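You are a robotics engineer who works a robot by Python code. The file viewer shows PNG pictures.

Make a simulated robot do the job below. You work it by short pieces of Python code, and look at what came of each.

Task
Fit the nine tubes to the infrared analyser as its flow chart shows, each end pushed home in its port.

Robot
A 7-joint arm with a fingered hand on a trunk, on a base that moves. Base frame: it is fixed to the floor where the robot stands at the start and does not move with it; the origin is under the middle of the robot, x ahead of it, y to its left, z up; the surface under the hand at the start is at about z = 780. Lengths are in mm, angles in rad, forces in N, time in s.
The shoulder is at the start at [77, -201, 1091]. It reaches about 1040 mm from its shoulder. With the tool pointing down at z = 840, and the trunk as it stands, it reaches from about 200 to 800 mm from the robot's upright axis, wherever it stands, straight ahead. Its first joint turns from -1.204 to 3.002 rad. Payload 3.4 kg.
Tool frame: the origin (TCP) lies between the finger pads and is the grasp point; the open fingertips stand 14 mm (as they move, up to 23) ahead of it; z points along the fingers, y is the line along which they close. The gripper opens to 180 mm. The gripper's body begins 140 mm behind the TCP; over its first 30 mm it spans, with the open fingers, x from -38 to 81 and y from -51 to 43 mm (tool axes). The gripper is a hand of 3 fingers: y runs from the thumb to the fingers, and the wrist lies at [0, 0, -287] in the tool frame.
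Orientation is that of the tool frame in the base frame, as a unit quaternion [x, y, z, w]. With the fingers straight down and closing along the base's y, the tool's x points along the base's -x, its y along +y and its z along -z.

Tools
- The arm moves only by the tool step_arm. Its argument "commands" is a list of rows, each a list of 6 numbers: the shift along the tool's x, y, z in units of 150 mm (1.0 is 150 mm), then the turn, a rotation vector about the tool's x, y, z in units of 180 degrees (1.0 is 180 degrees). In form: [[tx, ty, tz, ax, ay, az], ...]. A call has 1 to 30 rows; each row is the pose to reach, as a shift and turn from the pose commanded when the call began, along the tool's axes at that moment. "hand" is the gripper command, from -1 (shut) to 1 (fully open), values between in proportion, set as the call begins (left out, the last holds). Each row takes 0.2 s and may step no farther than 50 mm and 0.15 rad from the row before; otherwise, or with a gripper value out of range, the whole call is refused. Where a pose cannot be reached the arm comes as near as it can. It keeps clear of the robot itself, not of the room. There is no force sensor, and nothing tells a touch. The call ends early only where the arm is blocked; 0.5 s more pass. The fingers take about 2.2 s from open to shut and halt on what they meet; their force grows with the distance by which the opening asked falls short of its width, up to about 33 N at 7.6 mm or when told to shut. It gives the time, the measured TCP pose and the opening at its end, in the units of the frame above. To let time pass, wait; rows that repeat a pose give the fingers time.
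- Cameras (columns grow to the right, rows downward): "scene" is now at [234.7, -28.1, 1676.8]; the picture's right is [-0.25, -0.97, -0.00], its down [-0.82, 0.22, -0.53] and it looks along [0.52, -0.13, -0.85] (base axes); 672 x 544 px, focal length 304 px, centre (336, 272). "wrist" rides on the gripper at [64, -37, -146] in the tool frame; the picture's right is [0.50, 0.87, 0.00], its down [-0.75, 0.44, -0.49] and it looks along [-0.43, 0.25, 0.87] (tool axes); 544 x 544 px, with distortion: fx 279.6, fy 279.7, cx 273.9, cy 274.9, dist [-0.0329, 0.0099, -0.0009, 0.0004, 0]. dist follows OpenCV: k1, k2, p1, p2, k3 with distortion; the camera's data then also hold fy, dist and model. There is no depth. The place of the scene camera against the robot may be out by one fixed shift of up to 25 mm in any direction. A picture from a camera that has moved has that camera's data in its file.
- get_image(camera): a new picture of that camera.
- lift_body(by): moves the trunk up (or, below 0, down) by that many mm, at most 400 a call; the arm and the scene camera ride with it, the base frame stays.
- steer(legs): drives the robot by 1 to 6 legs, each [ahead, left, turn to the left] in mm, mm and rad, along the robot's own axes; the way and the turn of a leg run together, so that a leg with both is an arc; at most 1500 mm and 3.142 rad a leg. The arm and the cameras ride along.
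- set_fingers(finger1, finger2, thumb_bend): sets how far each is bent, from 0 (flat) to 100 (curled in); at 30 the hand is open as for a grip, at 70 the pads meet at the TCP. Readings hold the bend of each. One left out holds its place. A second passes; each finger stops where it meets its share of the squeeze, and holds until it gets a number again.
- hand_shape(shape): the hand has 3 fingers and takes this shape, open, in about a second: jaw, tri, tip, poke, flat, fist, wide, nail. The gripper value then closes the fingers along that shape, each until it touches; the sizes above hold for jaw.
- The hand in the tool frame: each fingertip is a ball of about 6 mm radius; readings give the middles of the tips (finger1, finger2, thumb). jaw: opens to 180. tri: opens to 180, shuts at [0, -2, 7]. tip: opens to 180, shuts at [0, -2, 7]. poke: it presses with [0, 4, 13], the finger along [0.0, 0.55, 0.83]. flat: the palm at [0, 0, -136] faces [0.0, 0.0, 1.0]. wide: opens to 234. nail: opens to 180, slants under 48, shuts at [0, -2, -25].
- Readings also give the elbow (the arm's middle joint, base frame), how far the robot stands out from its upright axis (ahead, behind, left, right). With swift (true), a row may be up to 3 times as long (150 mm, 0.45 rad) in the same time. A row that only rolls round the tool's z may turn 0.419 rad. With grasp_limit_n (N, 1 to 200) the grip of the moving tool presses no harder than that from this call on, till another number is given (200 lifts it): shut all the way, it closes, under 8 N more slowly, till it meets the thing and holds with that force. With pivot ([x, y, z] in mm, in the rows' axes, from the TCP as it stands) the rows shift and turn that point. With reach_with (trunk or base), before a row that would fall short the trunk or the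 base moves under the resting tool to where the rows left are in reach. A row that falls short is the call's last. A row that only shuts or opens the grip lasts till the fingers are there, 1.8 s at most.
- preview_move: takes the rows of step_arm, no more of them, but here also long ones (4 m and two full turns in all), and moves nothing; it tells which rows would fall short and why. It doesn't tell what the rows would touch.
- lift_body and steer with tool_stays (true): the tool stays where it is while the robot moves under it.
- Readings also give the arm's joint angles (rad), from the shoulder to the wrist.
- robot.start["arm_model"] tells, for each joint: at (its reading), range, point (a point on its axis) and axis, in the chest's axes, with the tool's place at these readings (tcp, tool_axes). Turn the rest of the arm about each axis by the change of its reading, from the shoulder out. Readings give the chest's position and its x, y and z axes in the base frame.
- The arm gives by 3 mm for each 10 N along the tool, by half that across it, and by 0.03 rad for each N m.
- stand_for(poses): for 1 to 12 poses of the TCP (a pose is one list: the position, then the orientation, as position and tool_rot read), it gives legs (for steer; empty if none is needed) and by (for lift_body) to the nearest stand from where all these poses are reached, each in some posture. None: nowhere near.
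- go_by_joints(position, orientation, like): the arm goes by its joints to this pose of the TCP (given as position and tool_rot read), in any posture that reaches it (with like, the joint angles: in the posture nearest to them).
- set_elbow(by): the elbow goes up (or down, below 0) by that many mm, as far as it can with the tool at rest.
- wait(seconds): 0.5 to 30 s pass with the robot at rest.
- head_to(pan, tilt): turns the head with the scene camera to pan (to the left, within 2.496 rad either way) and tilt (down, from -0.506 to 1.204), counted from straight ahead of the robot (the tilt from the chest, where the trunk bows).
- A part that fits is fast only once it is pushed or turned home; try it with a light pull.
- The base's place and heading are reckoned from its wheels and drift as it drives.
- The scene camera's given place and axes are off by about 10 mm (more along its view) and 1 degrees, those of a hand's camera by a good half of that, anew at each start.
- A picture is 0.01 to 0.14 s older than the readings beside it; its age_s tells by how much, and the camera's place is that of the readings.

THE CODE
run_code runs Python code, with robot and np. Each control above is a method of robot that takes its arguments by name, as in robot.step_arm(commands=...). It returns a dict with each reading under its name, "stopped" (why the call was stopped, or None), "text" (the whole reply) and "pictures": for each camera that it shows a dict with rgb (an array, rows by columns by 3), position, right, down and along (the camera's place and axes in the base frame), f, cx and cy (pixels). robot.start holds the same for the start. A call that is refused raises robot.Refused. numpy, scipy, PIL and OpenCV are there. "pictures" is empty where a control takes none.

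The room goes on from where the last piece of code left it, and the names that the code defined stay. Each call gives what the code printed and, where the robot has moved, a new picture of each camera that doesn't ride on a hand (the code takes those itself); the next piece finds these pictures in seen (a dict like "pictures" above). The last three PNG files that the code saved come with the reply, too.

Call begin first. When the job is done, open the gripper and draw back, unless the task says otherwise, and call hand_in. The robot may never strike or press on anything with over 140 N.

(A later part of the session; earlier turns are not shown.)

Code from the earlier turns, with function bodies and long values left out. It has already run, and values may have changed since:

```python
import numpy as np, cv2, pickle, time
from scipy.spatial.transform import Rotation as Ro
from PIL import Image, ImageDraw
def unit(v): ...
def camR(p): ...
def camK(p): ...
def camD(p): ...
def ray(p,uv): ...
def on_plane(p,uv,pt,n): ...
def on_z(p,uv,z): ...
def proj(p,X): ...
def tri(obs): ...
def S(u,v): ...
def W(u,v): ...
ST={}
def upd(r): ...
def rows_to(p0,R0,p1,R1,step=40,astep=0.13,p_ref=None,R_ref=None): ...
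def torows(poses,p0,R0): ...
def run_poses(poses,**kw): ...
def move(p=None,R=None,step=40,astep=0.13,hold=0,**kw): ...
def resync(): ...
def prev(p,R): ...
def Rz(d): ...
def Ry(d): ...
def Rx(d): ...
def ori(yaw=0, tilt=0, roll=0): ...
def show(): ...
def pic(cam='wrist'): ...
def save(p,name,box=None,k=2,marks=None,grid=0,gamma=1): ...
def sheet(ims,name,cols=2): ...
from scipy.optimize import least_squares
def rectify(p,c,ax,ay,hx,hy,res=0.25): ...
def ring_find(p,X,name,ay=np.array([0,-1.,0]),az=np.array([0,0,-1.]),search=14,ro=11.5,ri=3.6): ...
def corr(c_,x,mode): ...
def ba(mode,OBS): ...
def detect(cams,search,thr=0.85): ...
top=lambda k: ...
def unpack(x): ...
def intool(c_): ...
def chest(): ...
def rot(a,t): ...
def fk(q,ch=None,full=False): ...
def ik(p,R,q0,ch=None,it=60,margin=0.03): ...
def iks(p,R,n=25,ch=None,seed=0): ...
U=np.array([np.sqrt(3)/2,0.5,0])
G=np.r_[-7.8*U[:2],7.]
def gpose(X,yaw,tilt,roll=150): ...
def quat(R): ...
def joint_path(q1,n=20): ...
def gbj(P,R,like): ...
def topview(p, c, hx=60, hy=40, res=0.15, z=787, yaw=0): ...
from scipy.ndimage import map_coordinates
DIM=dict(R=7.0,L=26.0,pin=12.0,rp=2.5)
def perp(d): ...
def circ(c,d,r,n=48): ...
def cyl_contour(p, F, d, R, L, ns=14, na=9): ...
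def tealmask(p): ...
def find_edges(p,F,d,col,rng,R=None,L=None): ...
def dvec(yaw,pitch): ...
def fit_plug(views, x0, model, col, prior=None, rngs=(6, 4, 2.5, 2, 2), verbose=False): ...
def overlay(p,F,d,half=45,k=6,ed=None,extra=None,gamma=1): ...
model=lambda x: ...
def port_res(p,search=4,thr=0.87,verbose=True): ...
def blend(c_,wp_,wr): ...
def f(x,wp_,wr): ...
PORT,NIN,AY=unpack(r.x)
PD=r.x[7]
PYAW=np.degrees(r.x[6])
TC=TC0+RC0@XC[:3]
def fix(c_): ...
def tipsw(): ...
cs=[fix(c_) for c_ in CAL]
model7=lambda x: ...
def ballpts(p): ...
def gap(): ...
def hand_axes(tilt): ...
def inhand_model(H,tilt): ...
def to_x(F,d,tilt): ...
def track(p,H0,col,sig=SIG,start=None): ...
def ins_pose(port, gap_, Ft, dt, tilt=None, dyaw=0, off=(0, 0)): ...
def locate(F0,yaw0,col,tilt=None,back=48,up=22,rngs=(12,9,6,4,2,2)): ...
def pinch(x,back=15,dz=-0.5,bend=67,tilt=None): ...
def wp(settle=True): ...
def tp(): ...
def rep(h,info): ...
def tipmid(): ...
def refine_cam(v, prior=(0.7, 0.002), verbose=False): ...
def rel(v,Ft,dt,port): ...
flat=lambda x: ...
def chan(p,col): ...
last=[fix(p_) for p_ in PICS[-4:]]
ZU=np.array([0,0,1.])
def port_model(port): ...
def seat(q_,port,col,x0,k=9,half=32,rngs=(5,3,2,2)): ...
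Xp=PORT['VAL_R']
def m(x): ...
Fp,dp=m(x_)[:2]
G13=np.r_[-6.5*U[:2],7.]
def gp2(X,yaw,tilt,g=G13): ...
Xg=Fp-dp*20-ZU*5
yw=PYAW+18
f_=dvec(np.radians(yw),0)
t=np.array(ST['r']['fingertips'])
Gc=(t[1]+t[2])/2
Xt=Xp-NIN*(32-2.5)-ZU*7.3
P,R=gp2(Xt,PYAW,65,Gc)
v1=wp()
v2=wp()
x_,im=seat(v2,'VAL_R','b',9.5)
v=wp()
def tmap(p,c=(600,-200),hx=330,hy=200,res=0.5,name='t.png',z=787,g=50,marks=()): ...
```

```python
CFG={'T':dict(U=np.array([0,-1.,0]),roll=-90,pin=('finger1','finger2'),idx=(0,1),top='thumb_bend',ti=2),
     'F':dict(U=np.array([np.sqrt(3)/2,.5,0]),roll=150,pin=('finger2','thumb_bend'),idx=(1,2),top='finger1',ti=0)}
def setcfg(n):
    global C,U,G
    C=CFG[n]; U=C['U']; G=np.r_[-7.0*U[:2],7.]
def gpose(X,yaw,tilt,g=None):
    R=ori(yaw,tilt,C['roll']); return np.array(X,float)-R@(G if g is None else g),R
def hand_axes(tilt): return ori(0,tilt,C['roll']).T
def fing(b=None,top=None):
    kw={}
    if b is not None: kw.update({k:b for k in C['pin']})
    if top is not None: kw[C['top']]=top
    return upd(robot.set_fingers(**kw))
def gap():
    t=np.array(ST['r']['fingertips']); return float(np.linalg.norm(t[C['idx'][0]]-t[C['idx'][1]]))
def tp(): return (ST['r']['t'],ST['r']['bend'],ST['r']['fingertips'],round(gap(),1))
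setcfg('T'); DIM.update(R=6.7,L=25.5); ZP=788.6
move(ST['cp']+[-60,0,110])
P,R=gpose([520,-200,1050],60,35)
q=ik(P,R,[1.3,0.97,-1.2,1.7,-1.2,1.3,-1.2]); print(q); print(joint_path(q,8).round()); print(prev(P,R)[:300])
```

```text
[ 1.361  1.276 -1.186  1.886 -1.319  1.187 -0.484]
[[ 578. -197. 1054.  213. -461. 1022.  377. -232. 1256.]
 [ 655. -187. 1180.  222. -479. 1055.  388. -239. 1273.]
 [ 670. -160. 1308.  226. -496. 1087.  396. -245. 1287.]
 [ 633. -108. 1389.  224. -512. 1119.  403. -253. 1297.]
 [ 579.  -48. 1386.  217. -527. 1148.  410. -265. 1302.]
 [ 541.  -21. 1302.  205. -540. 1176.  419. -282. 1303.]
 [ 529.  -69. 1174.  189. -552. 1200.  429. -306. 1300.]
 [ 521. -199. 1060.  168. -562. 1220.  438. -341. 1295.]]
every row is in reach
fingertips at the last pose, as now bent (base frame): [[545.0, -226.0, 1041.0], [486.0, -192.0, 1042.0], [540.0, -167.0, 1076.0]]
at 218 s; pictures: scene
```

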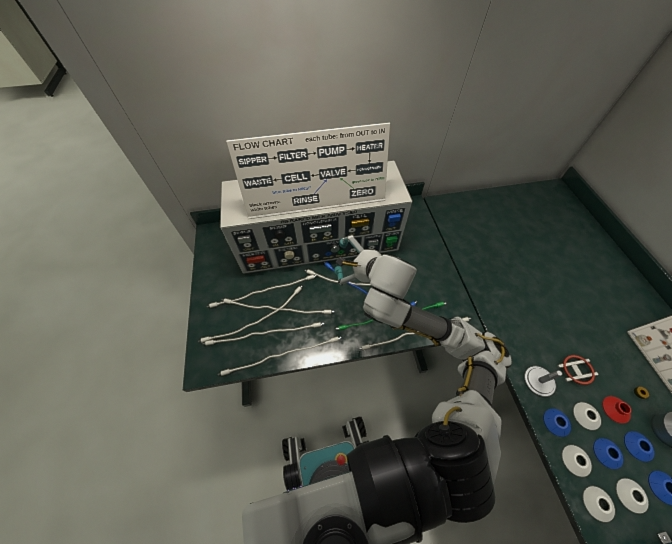

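```python
gbj(P,R,q); show()
fing(52); fing(top=100); upd(robot.wait(seconds=1)); fing(62)
TILT=30
move(*gpose([473,-195,880],90,TILT)); show()
x,im0,v=locate([473,-140],90,'g')
def pinch(x,back=15,dz=-0.5,bend=67,tilt=None):
    tilt=TILT if tilt is None else tilt
    F=np.array([x[0],x[1],ZP]); yaw=np.degrees(x[2]); d=dvec(x[2],0); X=F-back*d
    s=np.sin(np.radians(tilt))
    move(*gpose(X+[0,0,18],yaw,tilt)); move(*gpose(X+[0,0,5.2*s+0.5],yaw,tilt),step=10)
    fing(65); 
    move(*gpose(X+[0,0,dz],yaw,tilt)); v=wp(); print(tp(),tipsw()[list(C['idx']),2])
    fing(bend)
    return X,yaw,v
X,yaw,v=pinch(x); vs=[v,wp()]; print(tp(),tipsw()[:2,2])
move(*gpose(X+[0,0,10],yaw,TILT),step=5); vs.append(wp()); print(tp())
for bb in (68,69):
    fing(bb); vs.append(wp()); print(bb,tp())
upd(robot.wait(seconds=5)); vs.append(wp()); print(tp())
box=(215,205,335,325)
sheet([save(q_,None,box=box,k=4) for q_ in vs],'c.png',3)
```

```text
p [ 521.2 -198.4 1060.7] z [ 0.287  0.503 -0.815] w 54.0 bend [55.0, 55.0, 55.0] tips [[33.8, 20.6, 7.4], [-35.1, 20.3, 6.6], [-0.4, -39.9, 7.0]] q [1.375, 1.279, -1.19, 1.902, -1.319, 1.185, -0.466] elbow [170.1, -560.7, 1223.5] t 222.8
p [ 471.3 -193.7  890.8] z [-0.004  0.499 -0.867] w 50.0 bend [62.0, 62.0, 100.0] tips [[22.6, 12.0, 8.8], [-21.5, 12.3, 7.3], [-0.6, 52.8, -37.8]] q [1.131, 1.19, -1.318, 1.77, -1.307, 1.164, -1.134] elbow [188.1, -546.4, 1175.0] t 228.6
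loc [ 475.43  -143.145] 88.9 41 0.48 [[28, 9, 4]]
(234.9, [65.0, 65.0, 100.0], [[15.0, 7.8, 7.1], [-14.3, 8.0, 7.2], [-0.6, 52.8, -37.8]], 29.3) [788.011 787.889]
(236.4, [68.0, 67.0, 100.0], [[9.5, 4.8, 6.2], [-11.7, 4.8, 7.0], [-0.6, 52.8, -37.8]], 21.2) [787.588 786.993]
(237.9, [68.0, 67.0, 100.0], [[9.5, 4.8, 6.2], [-11.7, 4.8, 7.0], [-0.6, 52.8, -37.8]], 21.2)
68 (239.5, [67.0, 67.0, 100.0], [[10.9, 5.6, 6.9], [-11.0, 6.0, 8.0], [-0.6, 52.8, -37.8]], 21.9)
69 (241.0, [67.0, 68.0, 100.0], [[11.5, 4.5, 10.5], [-9.8, 4.7, 7.9], [-0.6, 52.8, -37.8]], 21.5)
(246.5, [67.0, 68.0, 100.0], [[11.5, 4.5, 10.5], [-9.8, 4.7, 7.9], [-0.6, 52.8, -37.8]], 21.5)
at 247 s; pictures: scene, c.png
```

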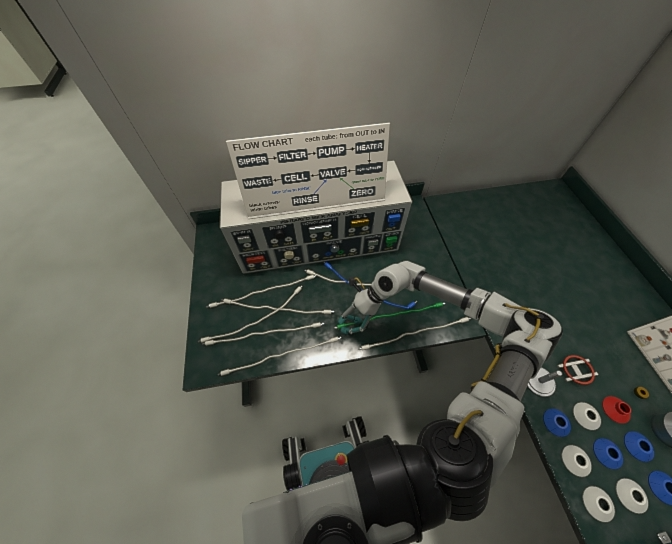

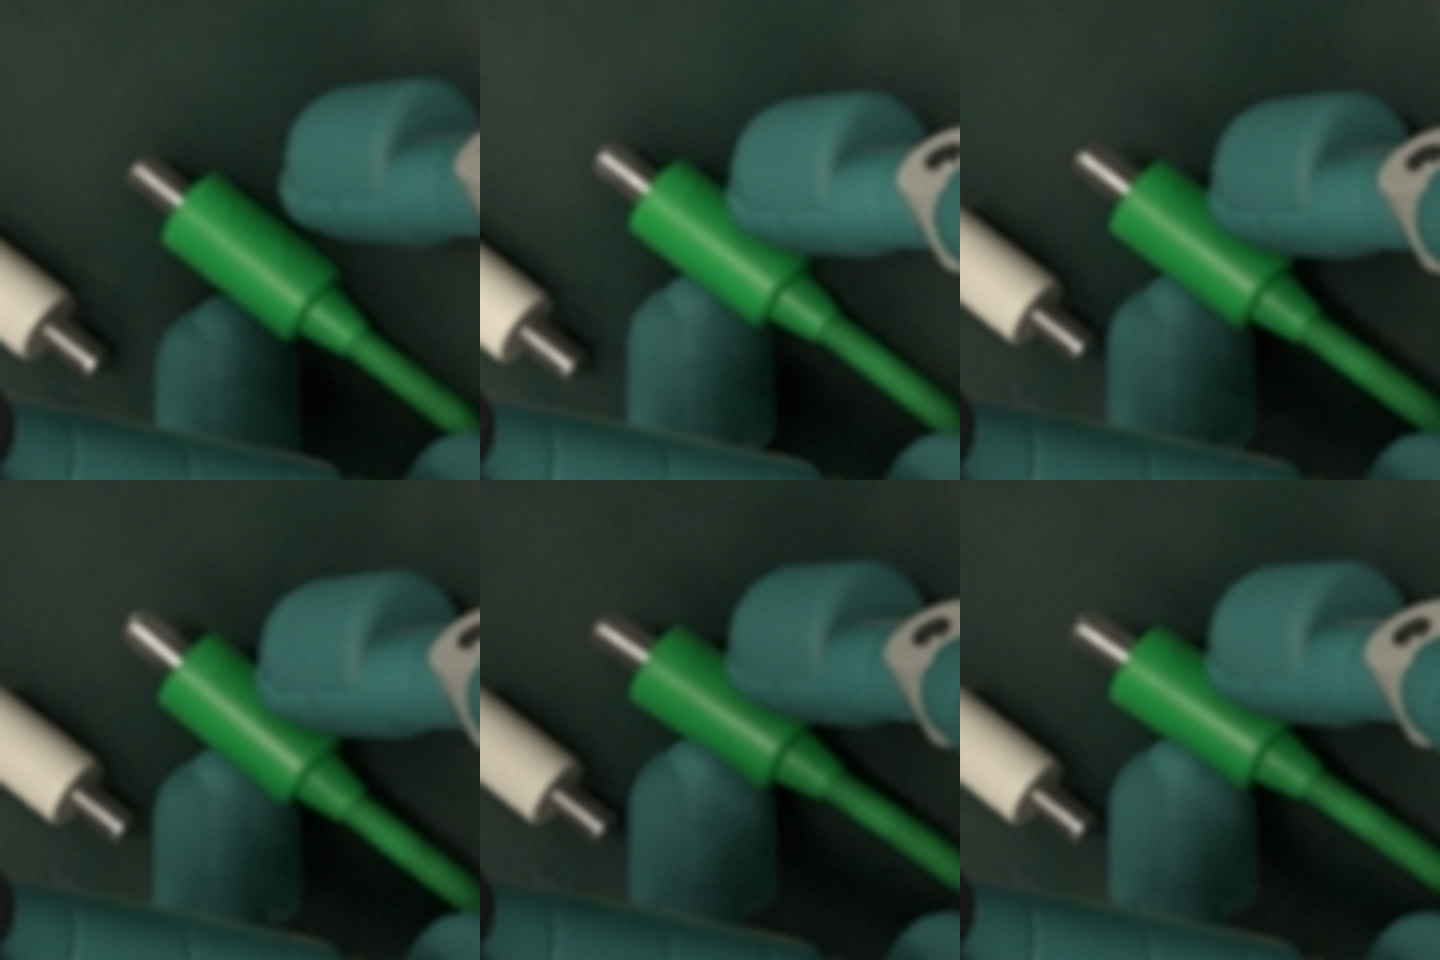

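```python
vt=intool(vs[-1])
print('thumb knuckle',on_plane(vt,(198.5,308),[8,0,0],[1,0,0]),'distal',on_plane(vt,(308,340),[5,0,0],[1,0,0]))
ims=[]
for off in (12,16,20):
  for vv in (cs[4],cs[6]):
    ims.append(Image.fromarray((255*(rectify(vv,NIN*(PD-off)+AY*255+[0,0,925],AY,[0,0,-1],150,100,0.5)/255.)**0.7).astype(np.uint8)))
out=[Image.blend(ims[i],ims[i+1],0.5) for i in (0,2,4)]
sheet(out,'c.png',3)
```

```text
thumb knuckle [  8.    -32.476 -68.116] distal [  5.     16.    -55.796]
at 247 s; pictures: c.png
```

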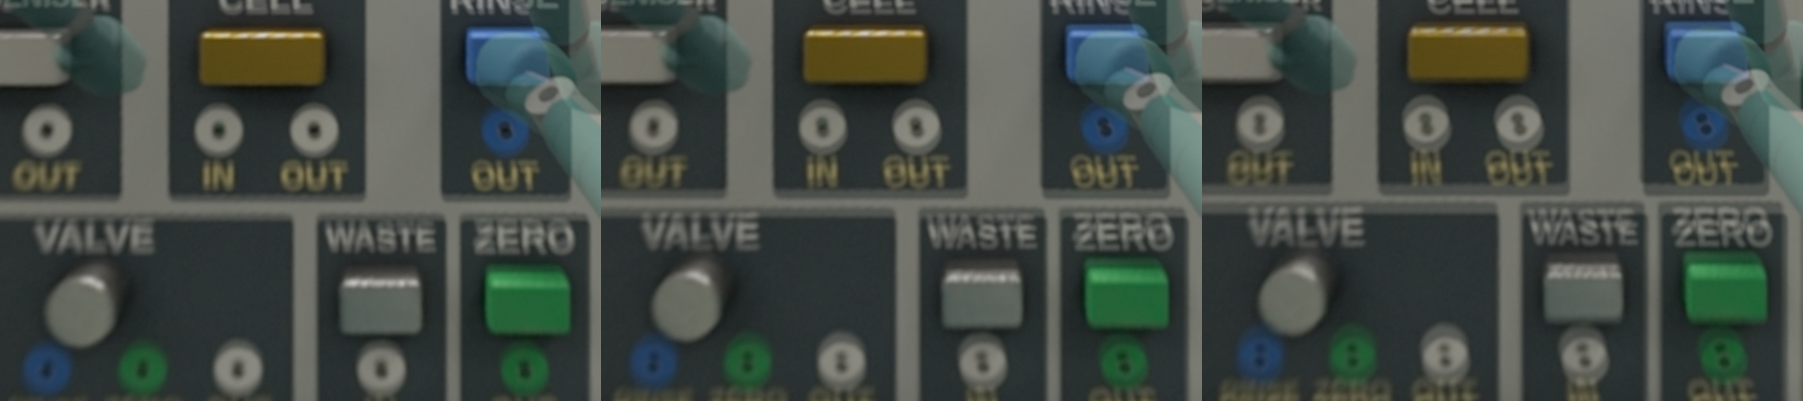

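```python
lib6=r'''
DIM.update(R=6.8,L=25.5,pin=12,rp=2.9,r0=4.5,r1=3.4,Ls=9.0)
def contour(p,F,d):
    R,L=DIM['R'],DIM['L']
    v=F-p['position']; vp=v-(v@d)*d; D=np.linalg.norm(vp); e=vp/D; s=np.cross(d,e)
    pts=[];tan=[];tag=[];side=[]
    for sg in(1,-1):
        ca=R/D; n=-ca*e+sg*np.sqrt(1-ca*ca)*s
        t=np.linspace(0.06,0.94,14); pts.append(F-d*L*t[:,None]+R*n); tan+= [d]*14; tag+=[0]*14; side+=[sg]*14
        t=np.linspace(0.35,0.9,5); r=DIM['r0']+(DIM['r1']-DIM['r0'])*t
        pts.append(F-d*(L+DIM['Ls']*t[:,None])+r[:,None]*n); tan+=[d]*5; tag+=[3]*5; side+=[sg]*5
    for c,sg,tg in((F,1,1),(F-d*L,-1,2)):
        facing=(p['position']-c)@(d*sg)>0
        t=np.linspace(-1.2,1.2,9); n=(e if facing else -e)*np.cos(t)[:,None]+s*np.sin(t)[:,None]
        pts.append(c+R*n); tan+=list(np.cross(d,n)); tag+=[tg]*9; side+=[0]*9
    return np.concatenate(pts),np.array(tan),np.array(tag),np.array(side)
def pj(p,X):
    Xc=(X-p['position'])@camR(p); x=Xc[:,0]/Xc[:,2]; y=Xc[:,1]/Xc[:,2]; k=camD(p); r2=x*x+y*y; f=1+k[0]*r2+k[1]*r2*r2
    return np.c_[p['f']*(x*f+2*k[2]*x*y+k[3]*(r2+2*x*x))+p['cx'],p.get('fy',p['f'])*(y*f+k[2]*(r2+2*y*y)+2*k[3]*x*y)+p['cy']]
def edges2(p,F,d,col,rng,g,tm):
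    pts,tan,tag,side=contour(p,F,d); L=DIM['L']
    uv=pj(p,pts); t=pj(p,pts+0.1*tan)-uv; n=np.c_[t[:,1],-t[:,0]]; n/=np.linalg.norm(n,axis=1)[:,None]
    cen=proj(p,F-d*L/2); ax=unit(proj(p,F)-cen); dd=uv-cen
    ref=np.where((side!=0)[:,None],dd-(dd@ax)[:,None]*ax,dd); n*=np.sign((ref*n).sum(1))[:,None]
    s=np.arange(-rng-1.5,rng+1.51,0.25); X=uv[:,None]+s[None,:,None]*n[:,None]
    prof=map_coordinates(g,[X[...,1],X[...,0]],order=3,mode='nearest',prefilter=False)
    gr=(prof[:,:-6]-prof[:,6:])[:,3:-3]; sm=s[6:-6]
    k=gr.argmax(1); st=gr.max(1); E=uv+sm[k][:,None]*n
    ok=(st>(12 if col=='w' else 6))&(k>0)&(k<len(sm)-1)&(E.min(1)>2)&(E.max(1)<541)
    O=E+2.5*n; teal=map_coordinates(tm,[O[:,1],O[:,0]],order=1)>0.3
    ok&=~teal
    for tg,a,b,r in((1,F,F+d*DIM['pin'],DIM['rp']+0.7),(2,F-d*L,F-d*(L+12),5.2)):
        A,B=proj(p,a),proj(p,b); sc=p['f']/np.linalg.norm(a-p['position'])
        w=np.clip(((uv-A)@(B-A))/((B-A)@(B-A)),0,1); dist=np.linalg.norm(uv-(A+w[:,None]*(B-A)),axis=1)
        if tg==2 or (p['position']-F)@d>0: ok&=~((tag==tg)&(dist<r*sc))
    return E,n,ok,tag,side
from scipy.ndimage import spline_filter
def fit2(views,x0,model,col,prior=None,rngs=(6,4,2.5,2,2)):
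    x=np.array(x0,float); nx=len(x); x=np.r_[x,0,0]
    gs=[(spline_filter(chan(p,col),output=np.float32),tealmask(p)) for p in views]
    for rng in rngs:
        F,d=model(x[:nx])[:2]; ed=[edges2(p,F,d,col,rng,*g) for p,g in zip(views,gs)]
        def f(x):
            F,d=model(x[:nx])[:2]; r=[]
            for p,(E,n,ok,tag,side) in zip(views,ed):
                uv=pj(p,contour(p,F,d)[0]); r.append((((uv-E)*n).sum(1)+np.where(tag==3,x[nx+1],x[nx]))[ok])
            r.append(x[nx:]/0.5)
            r.append(prior(x[:nx]) if prior else (x[:nx]-x0)*1e-3)
            return np.concatenate(r)
        r=least_squares(f,x,loss='cauchy',f_scale=max(0.6,rng/4),max_nfev=15); x=r.x
    n=sum(e[2].sum() for e in ed)
    return x[:nx],dict(n=int(n),med=float(np.median(abs(r.fun[:n]))) if n else 9,ed=ed,bias=x[nx:],tags=[[int((e[2]&(e[3]==t)).sum()) for t in range(4)] for e in ed])
def overlay(p,F,d,half=45,k=6,ed=None,extra=None,gamma=0.8):
    c=proj(p,F-d*8); box=[int(c[0]-half),int(c[1]-half)]; box+=[box[0]+2*half,box[1]+2*half]
    im=save(p,None,box=box,k=k,gamma=gamma); D=ImageDraw.Draw(im); T=lambda uv:((uv[0]+.5-box[0])*k,(uv[1]+.5-box[1])*k)
    sets=[(contour(p,F,d)[0],(255,0,0)),(cyl_contour(p,F+d*DIM['pin'],d,DIM['rp'],DIM['pin'],5,5)[0][:15],(255,0,255))]
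    if extra is not None: sets.append((extra,(0,255,255)))
    for pts,colr in sets:
        for uv in pj(p,pts):
            x,y=T(uv); D.ellipse([x-1,y-1,x+1,y+1],fill=colr)
    if ed is not None:
        for uv in ed[0][ed[2]]:
            x,y=T(uv); D.point([x,y],fill=(255,255,0))
    return im
'''
open('lib6.py','w').write(lib6); exec(lib6)
fit_plug=fit2
def chan(p,col):
    a=p['rgb'].astype(np.float32); R_,G_,B_=a[...,0],a[...,1],a[...,2]
    if col=='w': return 200*np.log(R_+110)
    if col=='b': return 230*(B_-G_)/(B_+G_+170)
    return 230*(G_-B_)/(B_+G_+170)
ZB=0.2
ims=[]
for q_ in vs[:2]:
    xf,info=fit2([q_],x,flat,'g'); print(xf[:2],np.degrees(xf[2]),info['n'],info['med'],info['tags'],info['bias']); ims.append(overlay(q_,*flat(xf)[:2],ed=info['ed'][0]))
Fw,dw=flat(xf)[:2]; g=vs[1]
H0=to_x(g['tR'].T@(Fw-g['tp']),g['tR'].T@dw,TILT); print(H0[:3],np.degrees(H0[3:]))
def tipmid(t=None):
    t=np.array(ST['r']['fingertips'] if t is None else t); return hand_axes(TILT).T@((t[C['idx'][0]]+t[C['idx'][1]])/2-G)
for q_ in vs[1:]:
    h,info,(Ft,dt)=track(q_,H0,'g'); rep(h,info); print('     tips',tipmid(q_['tips']))
ims.append(overlay(intool(q_),Ft,dt,ed=info['ed'][0]))
sheet(ims,'c.png',3)
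```

```text
[ 474.297 -142.835] 89.61356985987806 45 0.26161203668588817 [[22, 9, 4, 10]] [0.588 0.32 ]
[ 476.094 -140.243] 90.81968863953195 32 0.2987806437792556 [[9, 9, 4, 10]] [0.373 0.226]
[16.94  -0.574  2.846] [1.749 0.024]
  h [16.9 -0.6  2.8] [1.6 0.3] 32 0.28 [[9, 9, 4, 10]]
     tips [1.705 1.1   1.446]
  h [16.5 -0.6  2.8] [ 1.8 -0.3] 32 0.25 [[9, 9, 4, 10]]
     tips [1.705 1.1   1.446]
  h [16.  -1.8  2.8] [ 1.3 -4.3] 32 0.24 [[9, 9, 4, 10]]
     tips [1.264 0.05  0.21 ]
  h [17.7 -3.2  2.9] [4.4 2.5] 31 0.35 [[9, 9, 3, 10]]
     tips [ 3.178 -0.85  -0.705]
  h [17.8 -3.3  2.9] [2.5 6.2] 31 0.24 [[9, 9, 3, 10]]
     tips [ 3.178 -0.85  -0.705]
at 247 s; pictures: c.png
```

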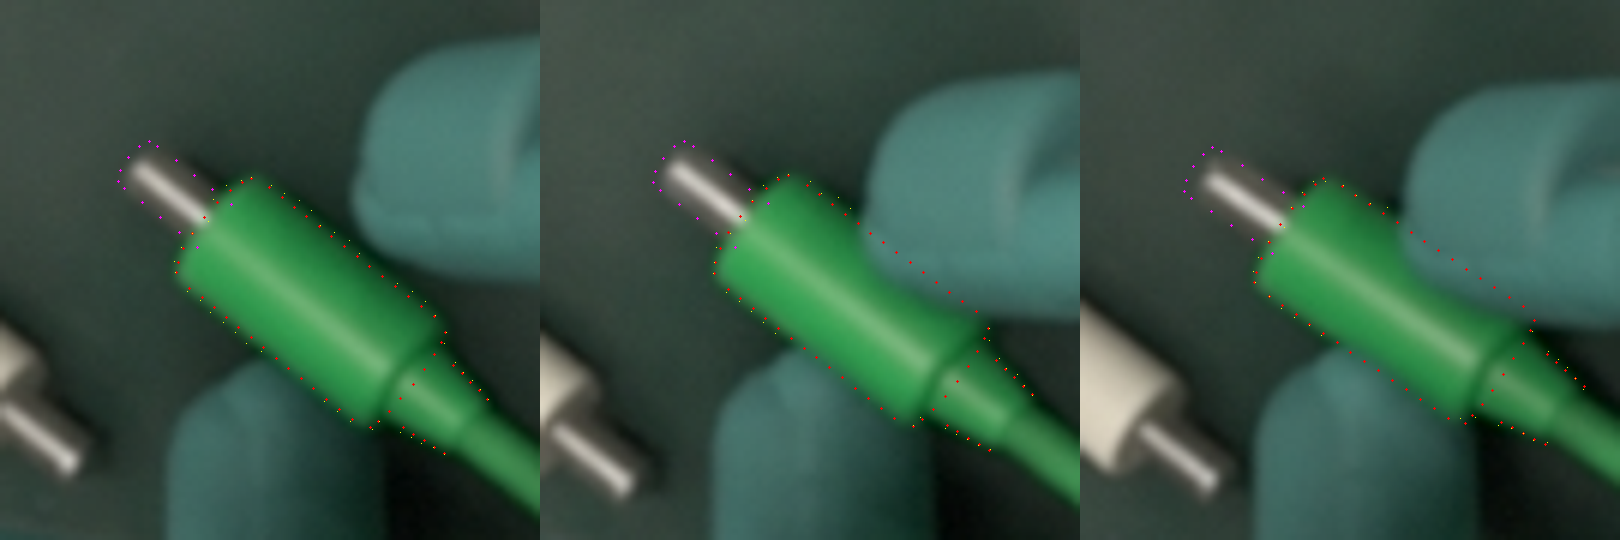

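```python
move(*gpose(X+[0,0,1],yaw,TILT),step=5); fing(63); move(*gpose(X+[0,0,25],yaw,TILT),step=10); fing(62)
TILT=35
x,im0,v=locate(x[:2],np.degrees(x[2]),'g')
def grab(x,col,back=16,dz=-0.8,bend=68):
    global H0,HS,COL,X,YAW
    X,YAW,v=pinch(x,back=back,dz=dz,bend=bend); g=wp(); print(tp(),tipsw()[list(C['idx']),2])
    x1,info=fit2([v],x,flat,col); xf,info=fit2([g],x1,flat,col); Fw,dw=flat(xf)[:2]
    H0=to_x(g['tR'].T@(Fw-g['tp']),g['tR'].T@dw,TILT); COL=col; rep(H0,info); print('  tips',tipmid(),'moved',xf[:2]-x1[:2],np.degrees(xf[2]-x1[2]))
    im=overlay(g,Fw,dw,ed=info['ed'][0])
    move(*gpose(X+[0,0,15],YAW,TILT),step=5); v=wp(); HS,info,(Ft,dt)=track(v,H0,col); rep(HS,info)
    return [im,overlay(intool(v),Ft,dt,ed=info['ed'][0])],Ft,dt
ims,Ft,dt=grab(x,'g')
P,R=ins_pose('VAL_Z',70,Ft,dt); print(prev(P+ZU*10,R)[:200])
move(ST['cp']+ZU*35,step=12); move(P+ZU*10,R,step=20,astep=0.08); v=wp(); print(tp()); HS,info,(Ft,dt)=track(v,H0,COL,start=HS); rep(HS,info); show()
ims.append(overlay(intool(v),Ft,dt,ed=info['ed'][0])); sheet(ims,'c.png',3)
```

```text
loc [ 469.61 -143.01] 94.3 51 0.18 [[28, 9, 4, 10]]
(256.8, [65.0, 65.0, 100.0], [[14.9, 8.3, 7.7], [-15.6, 8.9, 6.9], [-0.6, 52.8, -37.8]], 30.5) [787.202 787.568]
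(258.6, [67.0, 66.0, 100.0], [[9.9, 11.2, 5.7], [-12.4, 12.3, 6.5], [-0.6, 52.8, -37.8]], 22.3) [787.983 786.736]
  h [12.7 -0.2 -0.1] [-0.3 -0.1] 35 0.34 [[12, 9, 4, 10]]
  tips [-4.407  1.25  -1.987] moved [ 1.537 -3.457] 0.8476387486965512
  h [10.2 -0.8 -0.2] [-0.2  0.8] 33 0.27 [[11, 9, 3, 10]]
every row is in reach
fingertips at the last pose, as now bent (base frame): [[678.0, -224.0, 850.0], [677.0, -224.0, 828.0], [621.0, -207.0, 842.0]]
(268.3, [66.0, 66.0, 100.0], [[8.7, 13.8, 7.5], [-12.3, 13.2, 6.6], [-0.6, 52.8, -37.8]], 21.0)
  h [10.8 -0.2 -3.1] [-3.7  9.9] 35 0.29 [[15, 9, 2, 9]]
p [ 685.8 -212.8  839.7] z [ 0.517 -0.855 -0.031] w 44.0 bend [66.0, 66.0, 100.0] tips [[8.7, 13.8, 7.5], [-12.3, 13.2, 6.6], [-0.6, 52.8, -37.8]] q [1.332, -0.04, -2.234, 0.923, -2.649, 1.899, 0.731] elbow [393.2, -161.5, 1119.4] t 268.3
at 269 s; pictures: scene, c.png
```

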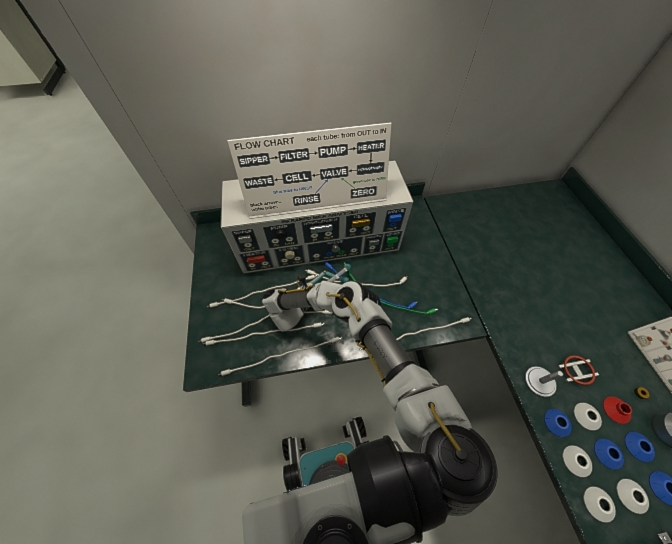

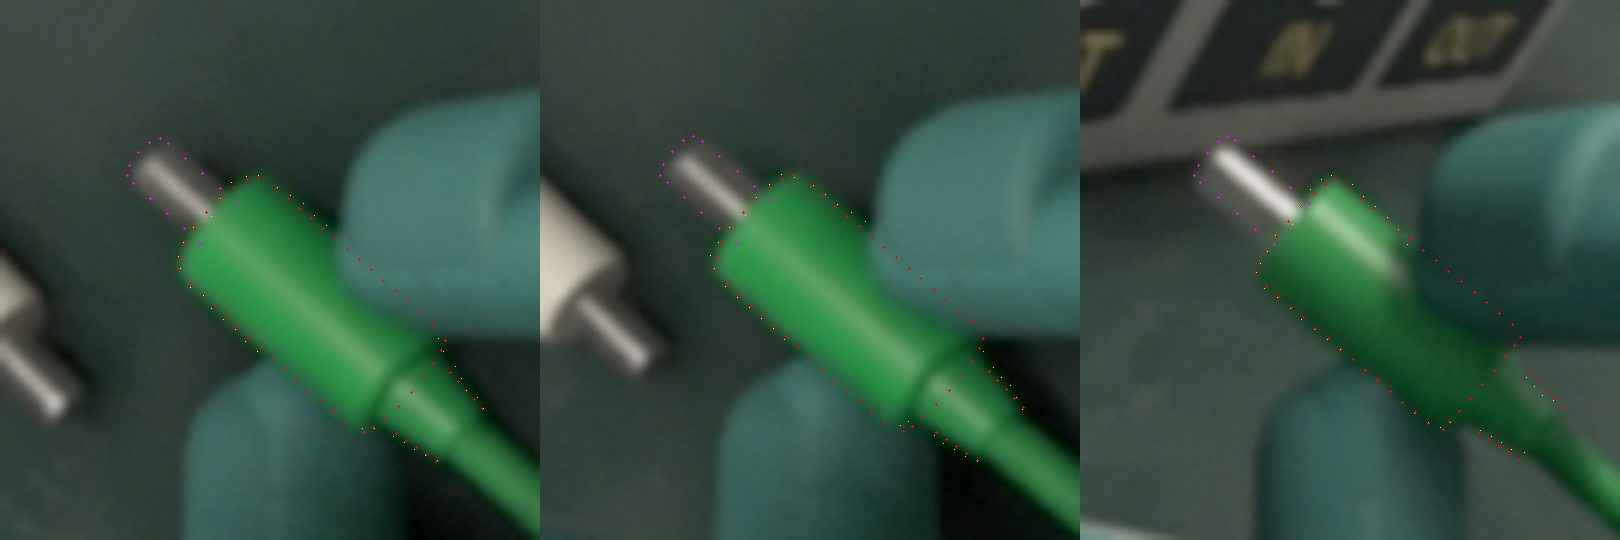

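```python
def ins_pose(port,gap_,Ft,dt,off=(0,0),tilt=None):
    R=ori(PYAW,TILT if tilt is None else tilt,C['roll']); dw=R@dt
    ax=np.cross(dw,NIN); ang=np.arccos(np.clip(dw@NIN,-1,1)); assert ang<np.radians(25),ang
    R=Ro.from_rotvec(ax/max(np.linalg.norm(ax),1e-9)*ang).as_matrix()@R
    return PORT[port]-NIN*gap_+AY*off[0]+ZU*off[1]-R@Ft,R
_run=run_poses
def guard(P,R):
    w_=P-287*R[:,2]
    if w_[2]<890 or P[2]<785: return 'low'
    for pt,rad in((w_,75),(P-160*R[:,2],48),(P+R@TC,18)):
        if pt@NIN>PD-rad and pt[2]<1450: return 'panel'
def run_poses(poses,force=False,**kw):
    if not force:
        for P_,R_ in poses:
            g_=guard(P_,R_)
            if g_: raise Exception('guard: '+g_)
    return _run(poses,**kw)
move(ST['cp']+[-20,0,50],step=15,force=True)
P,R=ins_pose('VAL_Z',80,Ft,dt); print(prev(P+ZU*30,R)[:300])
move(P+ZU*30,R,step=20,astep=0.08); v=wp(); print(tp()); show(); HS,info,(Ft,dt)=track(v,H0,COL,start=HS); rep(HS,info); print(tipmid())
save(v,'w.png'); overlay(intool(v),Ft,dt,ed=info['ed'][0]).save('c.png')
```

```text
every row is in reach
fingertips at the last pose, as now bent (base frame): [[666.0, -229.0, 862.0], [667.0, -210.0, 862.0], [613.0, -220.0, 885.0]]
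(280.0, [67.0, 66.0, 100.0], [[8.8, 13.8, 5.5], [-9.7, 13.7, 4.6], [-0.6, 52.8, -37.8]], 18.5)
p [ 677.8 -222.3  872.5] z [ 0.428 -0.002 -0.904] w 43.7 bend [67.0, 66.0, 100.0] tips [[8.8, 13.8, 5.5], [-9.7, 13.7, 4.6], [-0.6, 52.8, -37.8]] q [1.555, 0.84, -1.709, 1.555, -1.939, 1.077, 0.846] elbow [309.5, -469.7, 1220.2] t 280.0
  h [11.6 -0.2 -4.3] [-0.4 19.8] 31 0.26 [[13, 9, 2, 7]]
[-6.648  0.45  -2.274]
at 280 s; pictures: scene, w.png, c.png
```

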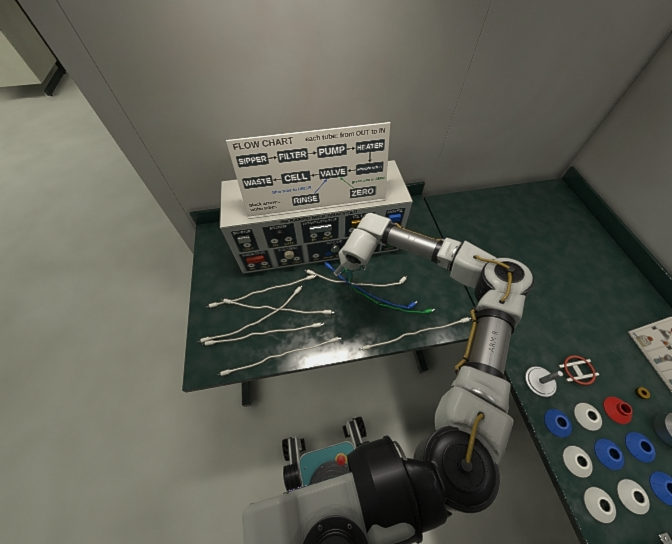

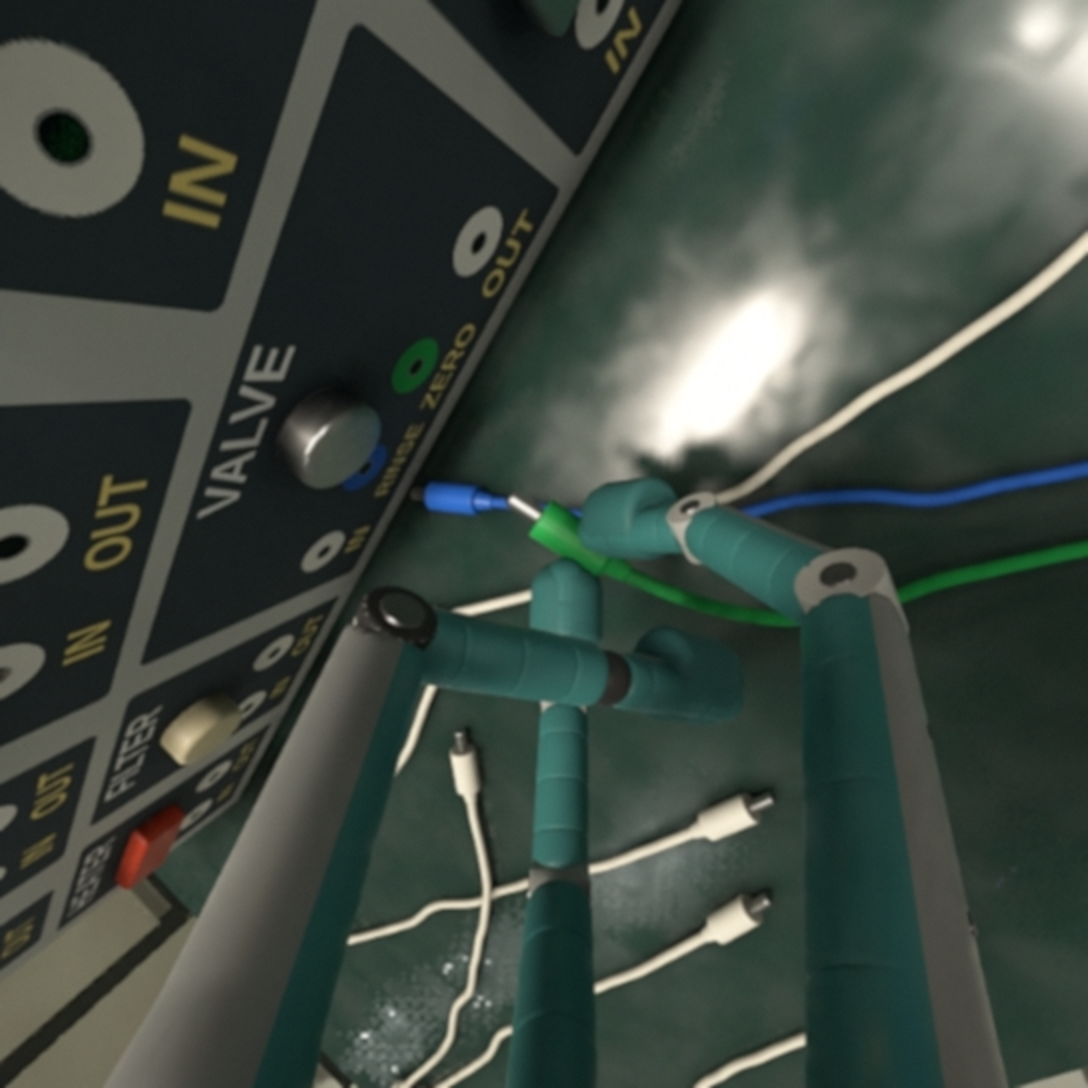

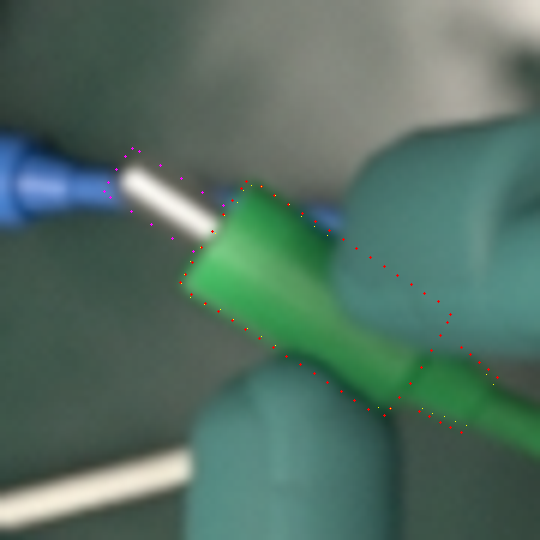

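```python
move(*gpose([695,-290,830],PYAW,TILT),step=30); move(*gpose([695,-290,797],PYAW,TILT),step=12); fing(62)
move(*gpose([680,-290,815],PYAW,TILT),step=12)
x,im0,v=locate([708,-290],PYAW,'g',rngs=(14,10,6,4,2,2))
im0.save('c.png'); save(v,'w.png')
```

```text
loc [ 707.799 -270.484] 10.1 51 0.2 [[28, 9, 4, 10]]
at 287 s; pictures: scene, c.png, w.png
```

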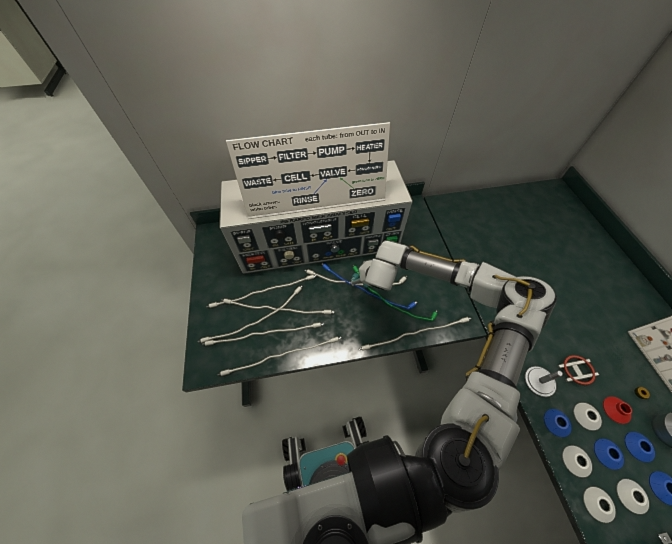

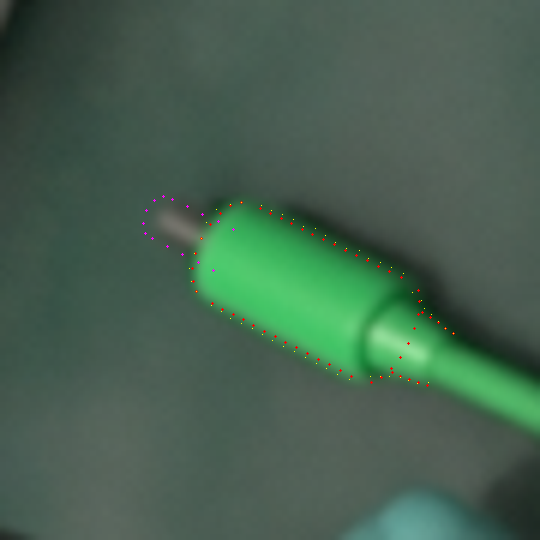

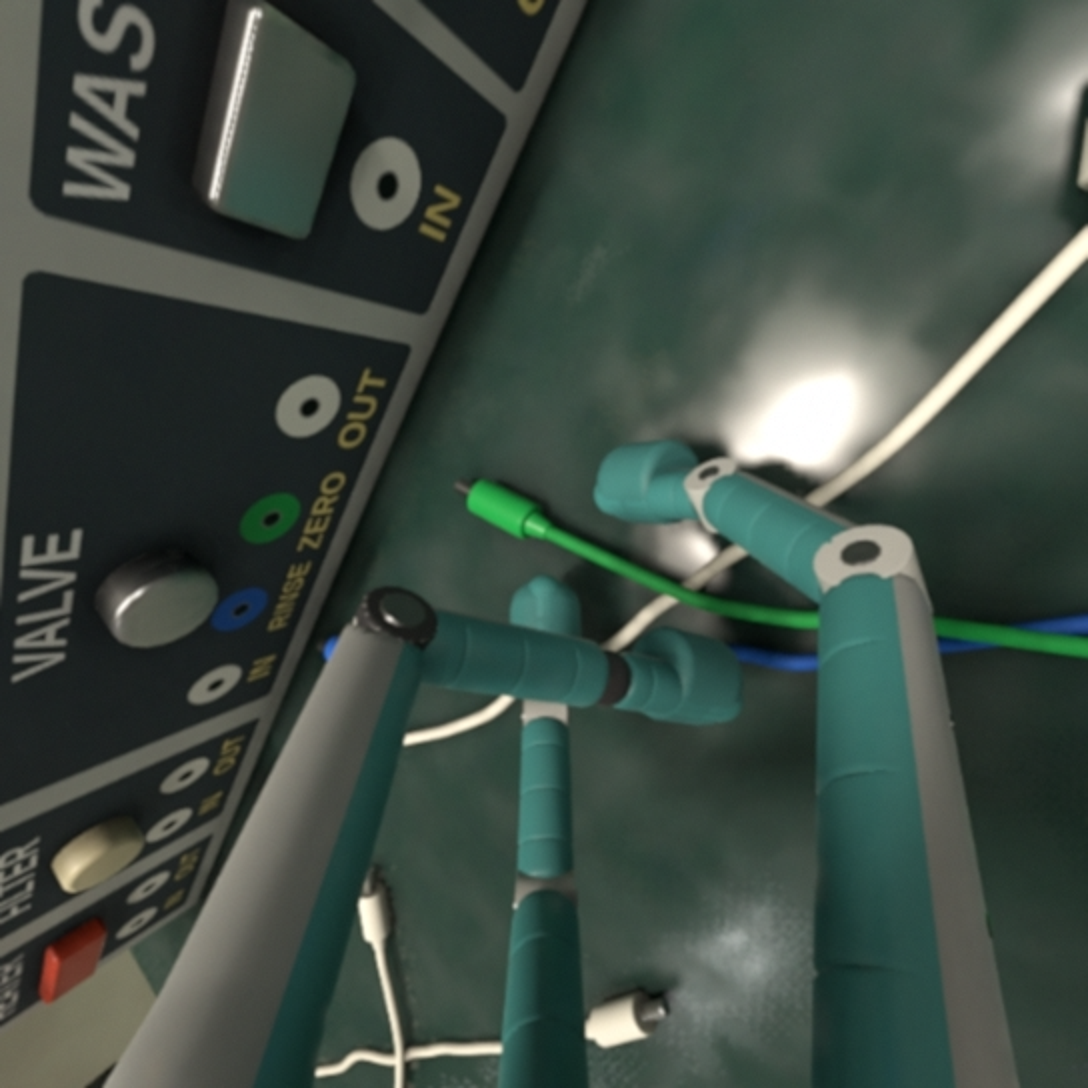

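```python
GP=G.copy()
def inhand_model(H,tilt):
    A=hand_axes(tilt); gp=GP.copy()
    def m(x):
        d=A@dvec(x[3],x[4]); return gp+A@np.array([0,x[1],x[2]])+d*x[0],d
    return m
def to_x(F,d,tilt):
    A=hand_axes(tilt); dl=A.T@d; Fl=A.T@(F-GP); t=Fl[0]/dl[0]; o=Fl-t*dl
    return np.array([t,o[1],o[2],np.arctan2(dl[1],dl[0]),np.arcsin(dl[2])])
SIG=np.array([2,0.25,0.8,np.radians(0.7),np.radians(8)])
def track(p,H0,col,sig=None,start=None):
    sig=SIG if sig is None else sig
    m=inhand_model(None,TILT)
    x,info=fit2([intool(p)],H0 if start is None else start,m,col,prior=lambda x:(x-H0)/sig,rngs=(5,3,2))
    return x,info,m(x)[:2]
def tipm():
    t=np.array(ST['r']['fingertips']); return (t[C['idx'][0]]+t[C['idx'][1]])/2
def grab(x,col,back=16,dz=-0.8,bend=67):
    global H0,HS,COL,X,YAW,GP,GIM
    X,YAW,v=pinch(x,back=back,dz=dz,bend=bend); g=wp(False); GP=tipm(); print(tp(),tipsw()[list(C['idx']),2])
    xf,info=fit2([g],x,flat,col,rngs=(7,4,2,2)); Fw,dw=flat(xf)[:2]
    H0=to_x(g['tR'].T@(Fw-g['tp']),g['tR'].T@dw,TILT); HS=H0.copy(); COL=col; rep(H0,info)
    GIM=(g,Fw,dw)
    return inhand_model(None,TILT)(H0)
def look(port):
    global HS
    v=wp(False); HS,info,(Ft,dt)=track(v,H0,COL,start=HS); v2,n=refine_cam(v,prior=(1.2,0.002)); e,ang=rel(v2,Ft,dt,port)
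    cmd=dict(tp=ST['cp'],tR=ST['cR']); ec,_=rel(cmd,Ft,dt,port)
    print('t',ST['r']['t'],'h',HS[:3].round(1),np.degrees(HS[3:]).round(1),info['n'],round(info['med'],2),'| tip',e.round(1),ang.round(1),'n',n,'give',(e-ec).round(1),'gap',round(gap(),1),'mid',(hand_axes(TILT).T@(tipm()-GP)).round(1))
    return v2,Ft,dt,e,ang,info
t0=time.time()
Ft,dt=grab(x,'g'); print(time.time()-t0)
P,R=ins_pose('VAL_Z',22,Ft,dt)
run_poses(rows_to(ST['cp'],ST['cR'],ST['cp']+ZU*20,ST['cR'],step=20)+rows_to(ST['cp']+ZU*20,ST['cR'],P-NIN*12,R,step=30,astep=0.1)+[(P,R)])
t0=time.time(); v,Ft,dt,e,ang,info=look('VAL_Z'); print(time.time()-t0); LK=[(v,Ft,dt)]
give=e-rel(dict(tp=ST['cp'],tR=ST['cR']),Ft,dt,'VAL_Z')[0]
P,R=ins_pose('VAL_Z',12,Ft,dt); P=P-0.6*(NIN*give[0]+AY*give[1]+ZU*give[2])
for dep in (-2,5,9,13,16):
    move(P+NIN*dep,R,step=4); v,Ft_,dt_,e,ang,info=look('VAL_Z'); LK.append((v,Ft_,dt_))
    if dep>0 and (e[0]<dep-6 or abs(ang[1])>12): break
sheet([overlay(intool(q_),f_,d_,half=45,k=6,gamma=0.65) for q_,f_,d_ in LK],'c.png',3)
```

```text
(290.9, [65.0, 65.0, 100.0], [[14.4, 8.2, 7.1], [-15.3, 7.7, 7.3], [-0.6, 52.8, -37.8]], 29.7) [787.076 787.199]
(291.9, [67.0, 67.0, 100.0], [[11.8, 6.0, 7.2], [-10.8, 6.5, 7.2], [-0.6, 52.8, -37.8]], 22.6) [787.891 787.542]
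  h [16.6 -0.6  1.1] [ 3.  -0.1] 33 0.19 [[11, 9, 3, 10]]
12.554023742675781
t 294.6 h [14.9 -0.6  0.5] [3.  7.4] 33 0.32 | tip [-10.8   0.5   2.8] [-0.1  7.6] n 2 give [ 1.2  0.4 -0.2] gap 24.6 mid [-1.3 -0.1 -1.3]
2.454831123352051
t 296.3 h [14.6 -0.6  0.7] [3.1 7.7] 33 0.22 | tip [-2.5 -0.5  0.8] [-0.1  0.2] n 1 give [ 0.5 -0.3  0.4] gap 24.6 mid [-1.3 -0.1 -1.3]
t 297.0 h [12.5 -0.6 -0.8] [3.  8.8] 33 0.3 | tip [-0.1 -0.2  0.6] [0.1 1.1] n 1 give [-1.8  0.1  1.2] gap 22.5 mid [-3.3  0.3 -2.7]
t 297.8 h [17.7 -0.6 -0.5] [ 3.  -1.5] 10 0.33 | tip [ 8.9 -0.9 -6. ] [-0.  -9.2] n 1 give [-1.7 -0.6 -0.4] gap 23.1 mid [-3.9 -0.1 -2.3]
t 298.9 h [16.9 -0.5  1.1] [  2.9 -12.1] 9 0.15 | tip [13.2 -1.5 -9.5] [ -0.1 -19.3] n 2 give [ 0.4 -1.2 -0.5] gap 22.6 mid [0.7 0.7 0.2]
at 299 s; pictures: scene, c.png
```

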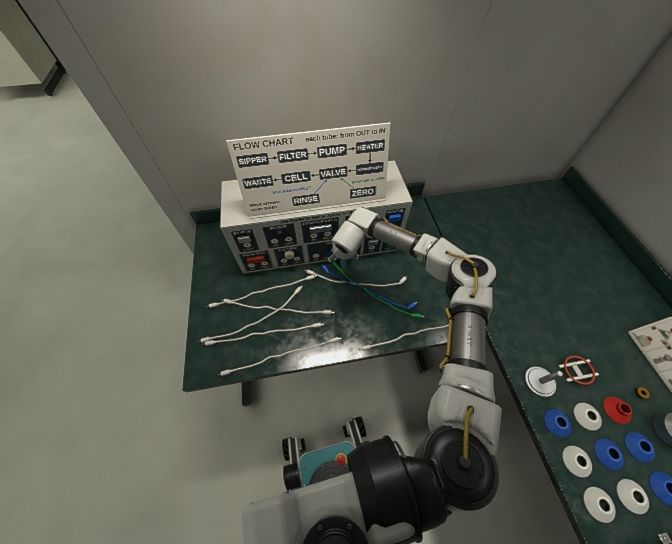

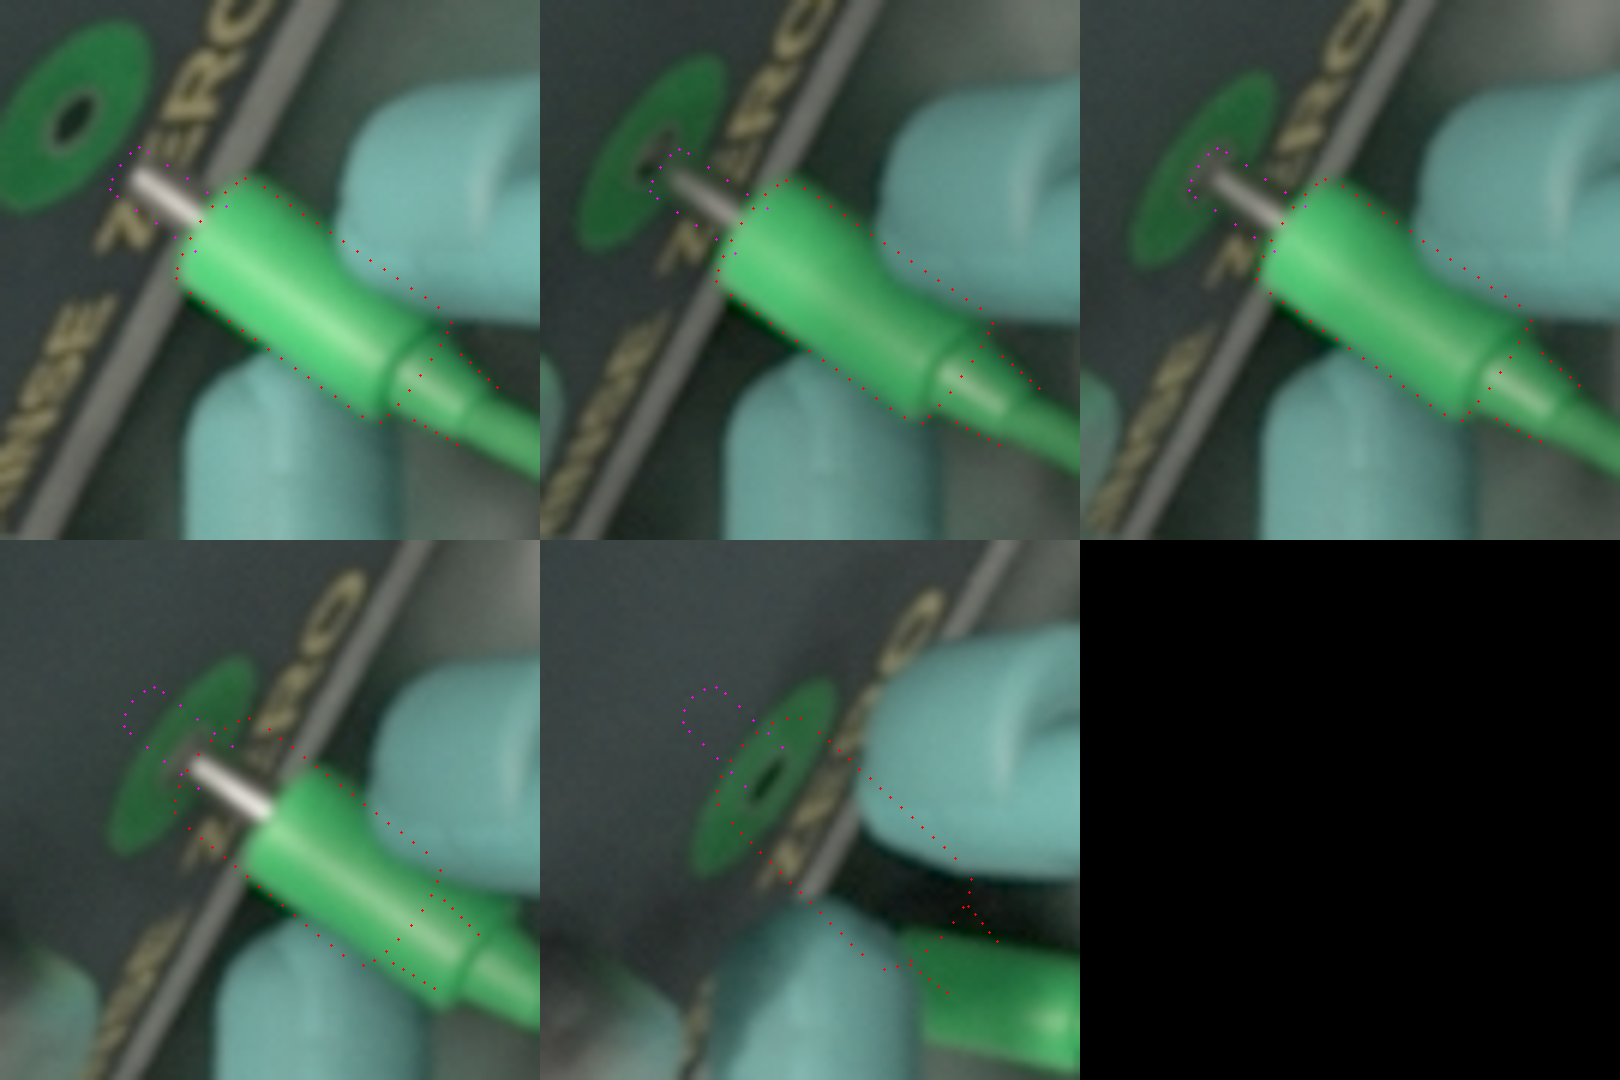

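```python
move(ST['cp']-NIN*50+ZU*20,step=15); fing(62)
def panelview(p,port,h=16,res=0.06,gamma=0.5,gain=1.0):
    a=rectify(p,PORT[port],AY,-ZU,h,h,res).astype(float)/255
    im=Image.fromarray((255*np.clip(gain*a**gamma,0,1)).astype(np.uint8)); D=ImageDraw.Draw(im); c_=h/res
    for r_ in (13,3): 
        for t in np.linspace(0,2*np.pi,36): u,v_=c_+r_/res*np.cos(t),c_+r_/res*np.sin(t); D.ellipse([u-1,v_-1,u+1,v_+1],fill=(255,0,0))
    return im
ims=[panelview(LK[i][0],'VAL_Z',gain=1.3) for i in (1,2,3)]
ims+=[panelview(refine_cam(q_,prior=(1.5,.003))[0],'VAL_R',gain=1.3) for q_ in last[1:]]
sheet(ims,'c.png',3)
```

```text
at 305 s; pictures: scene, c.png
```

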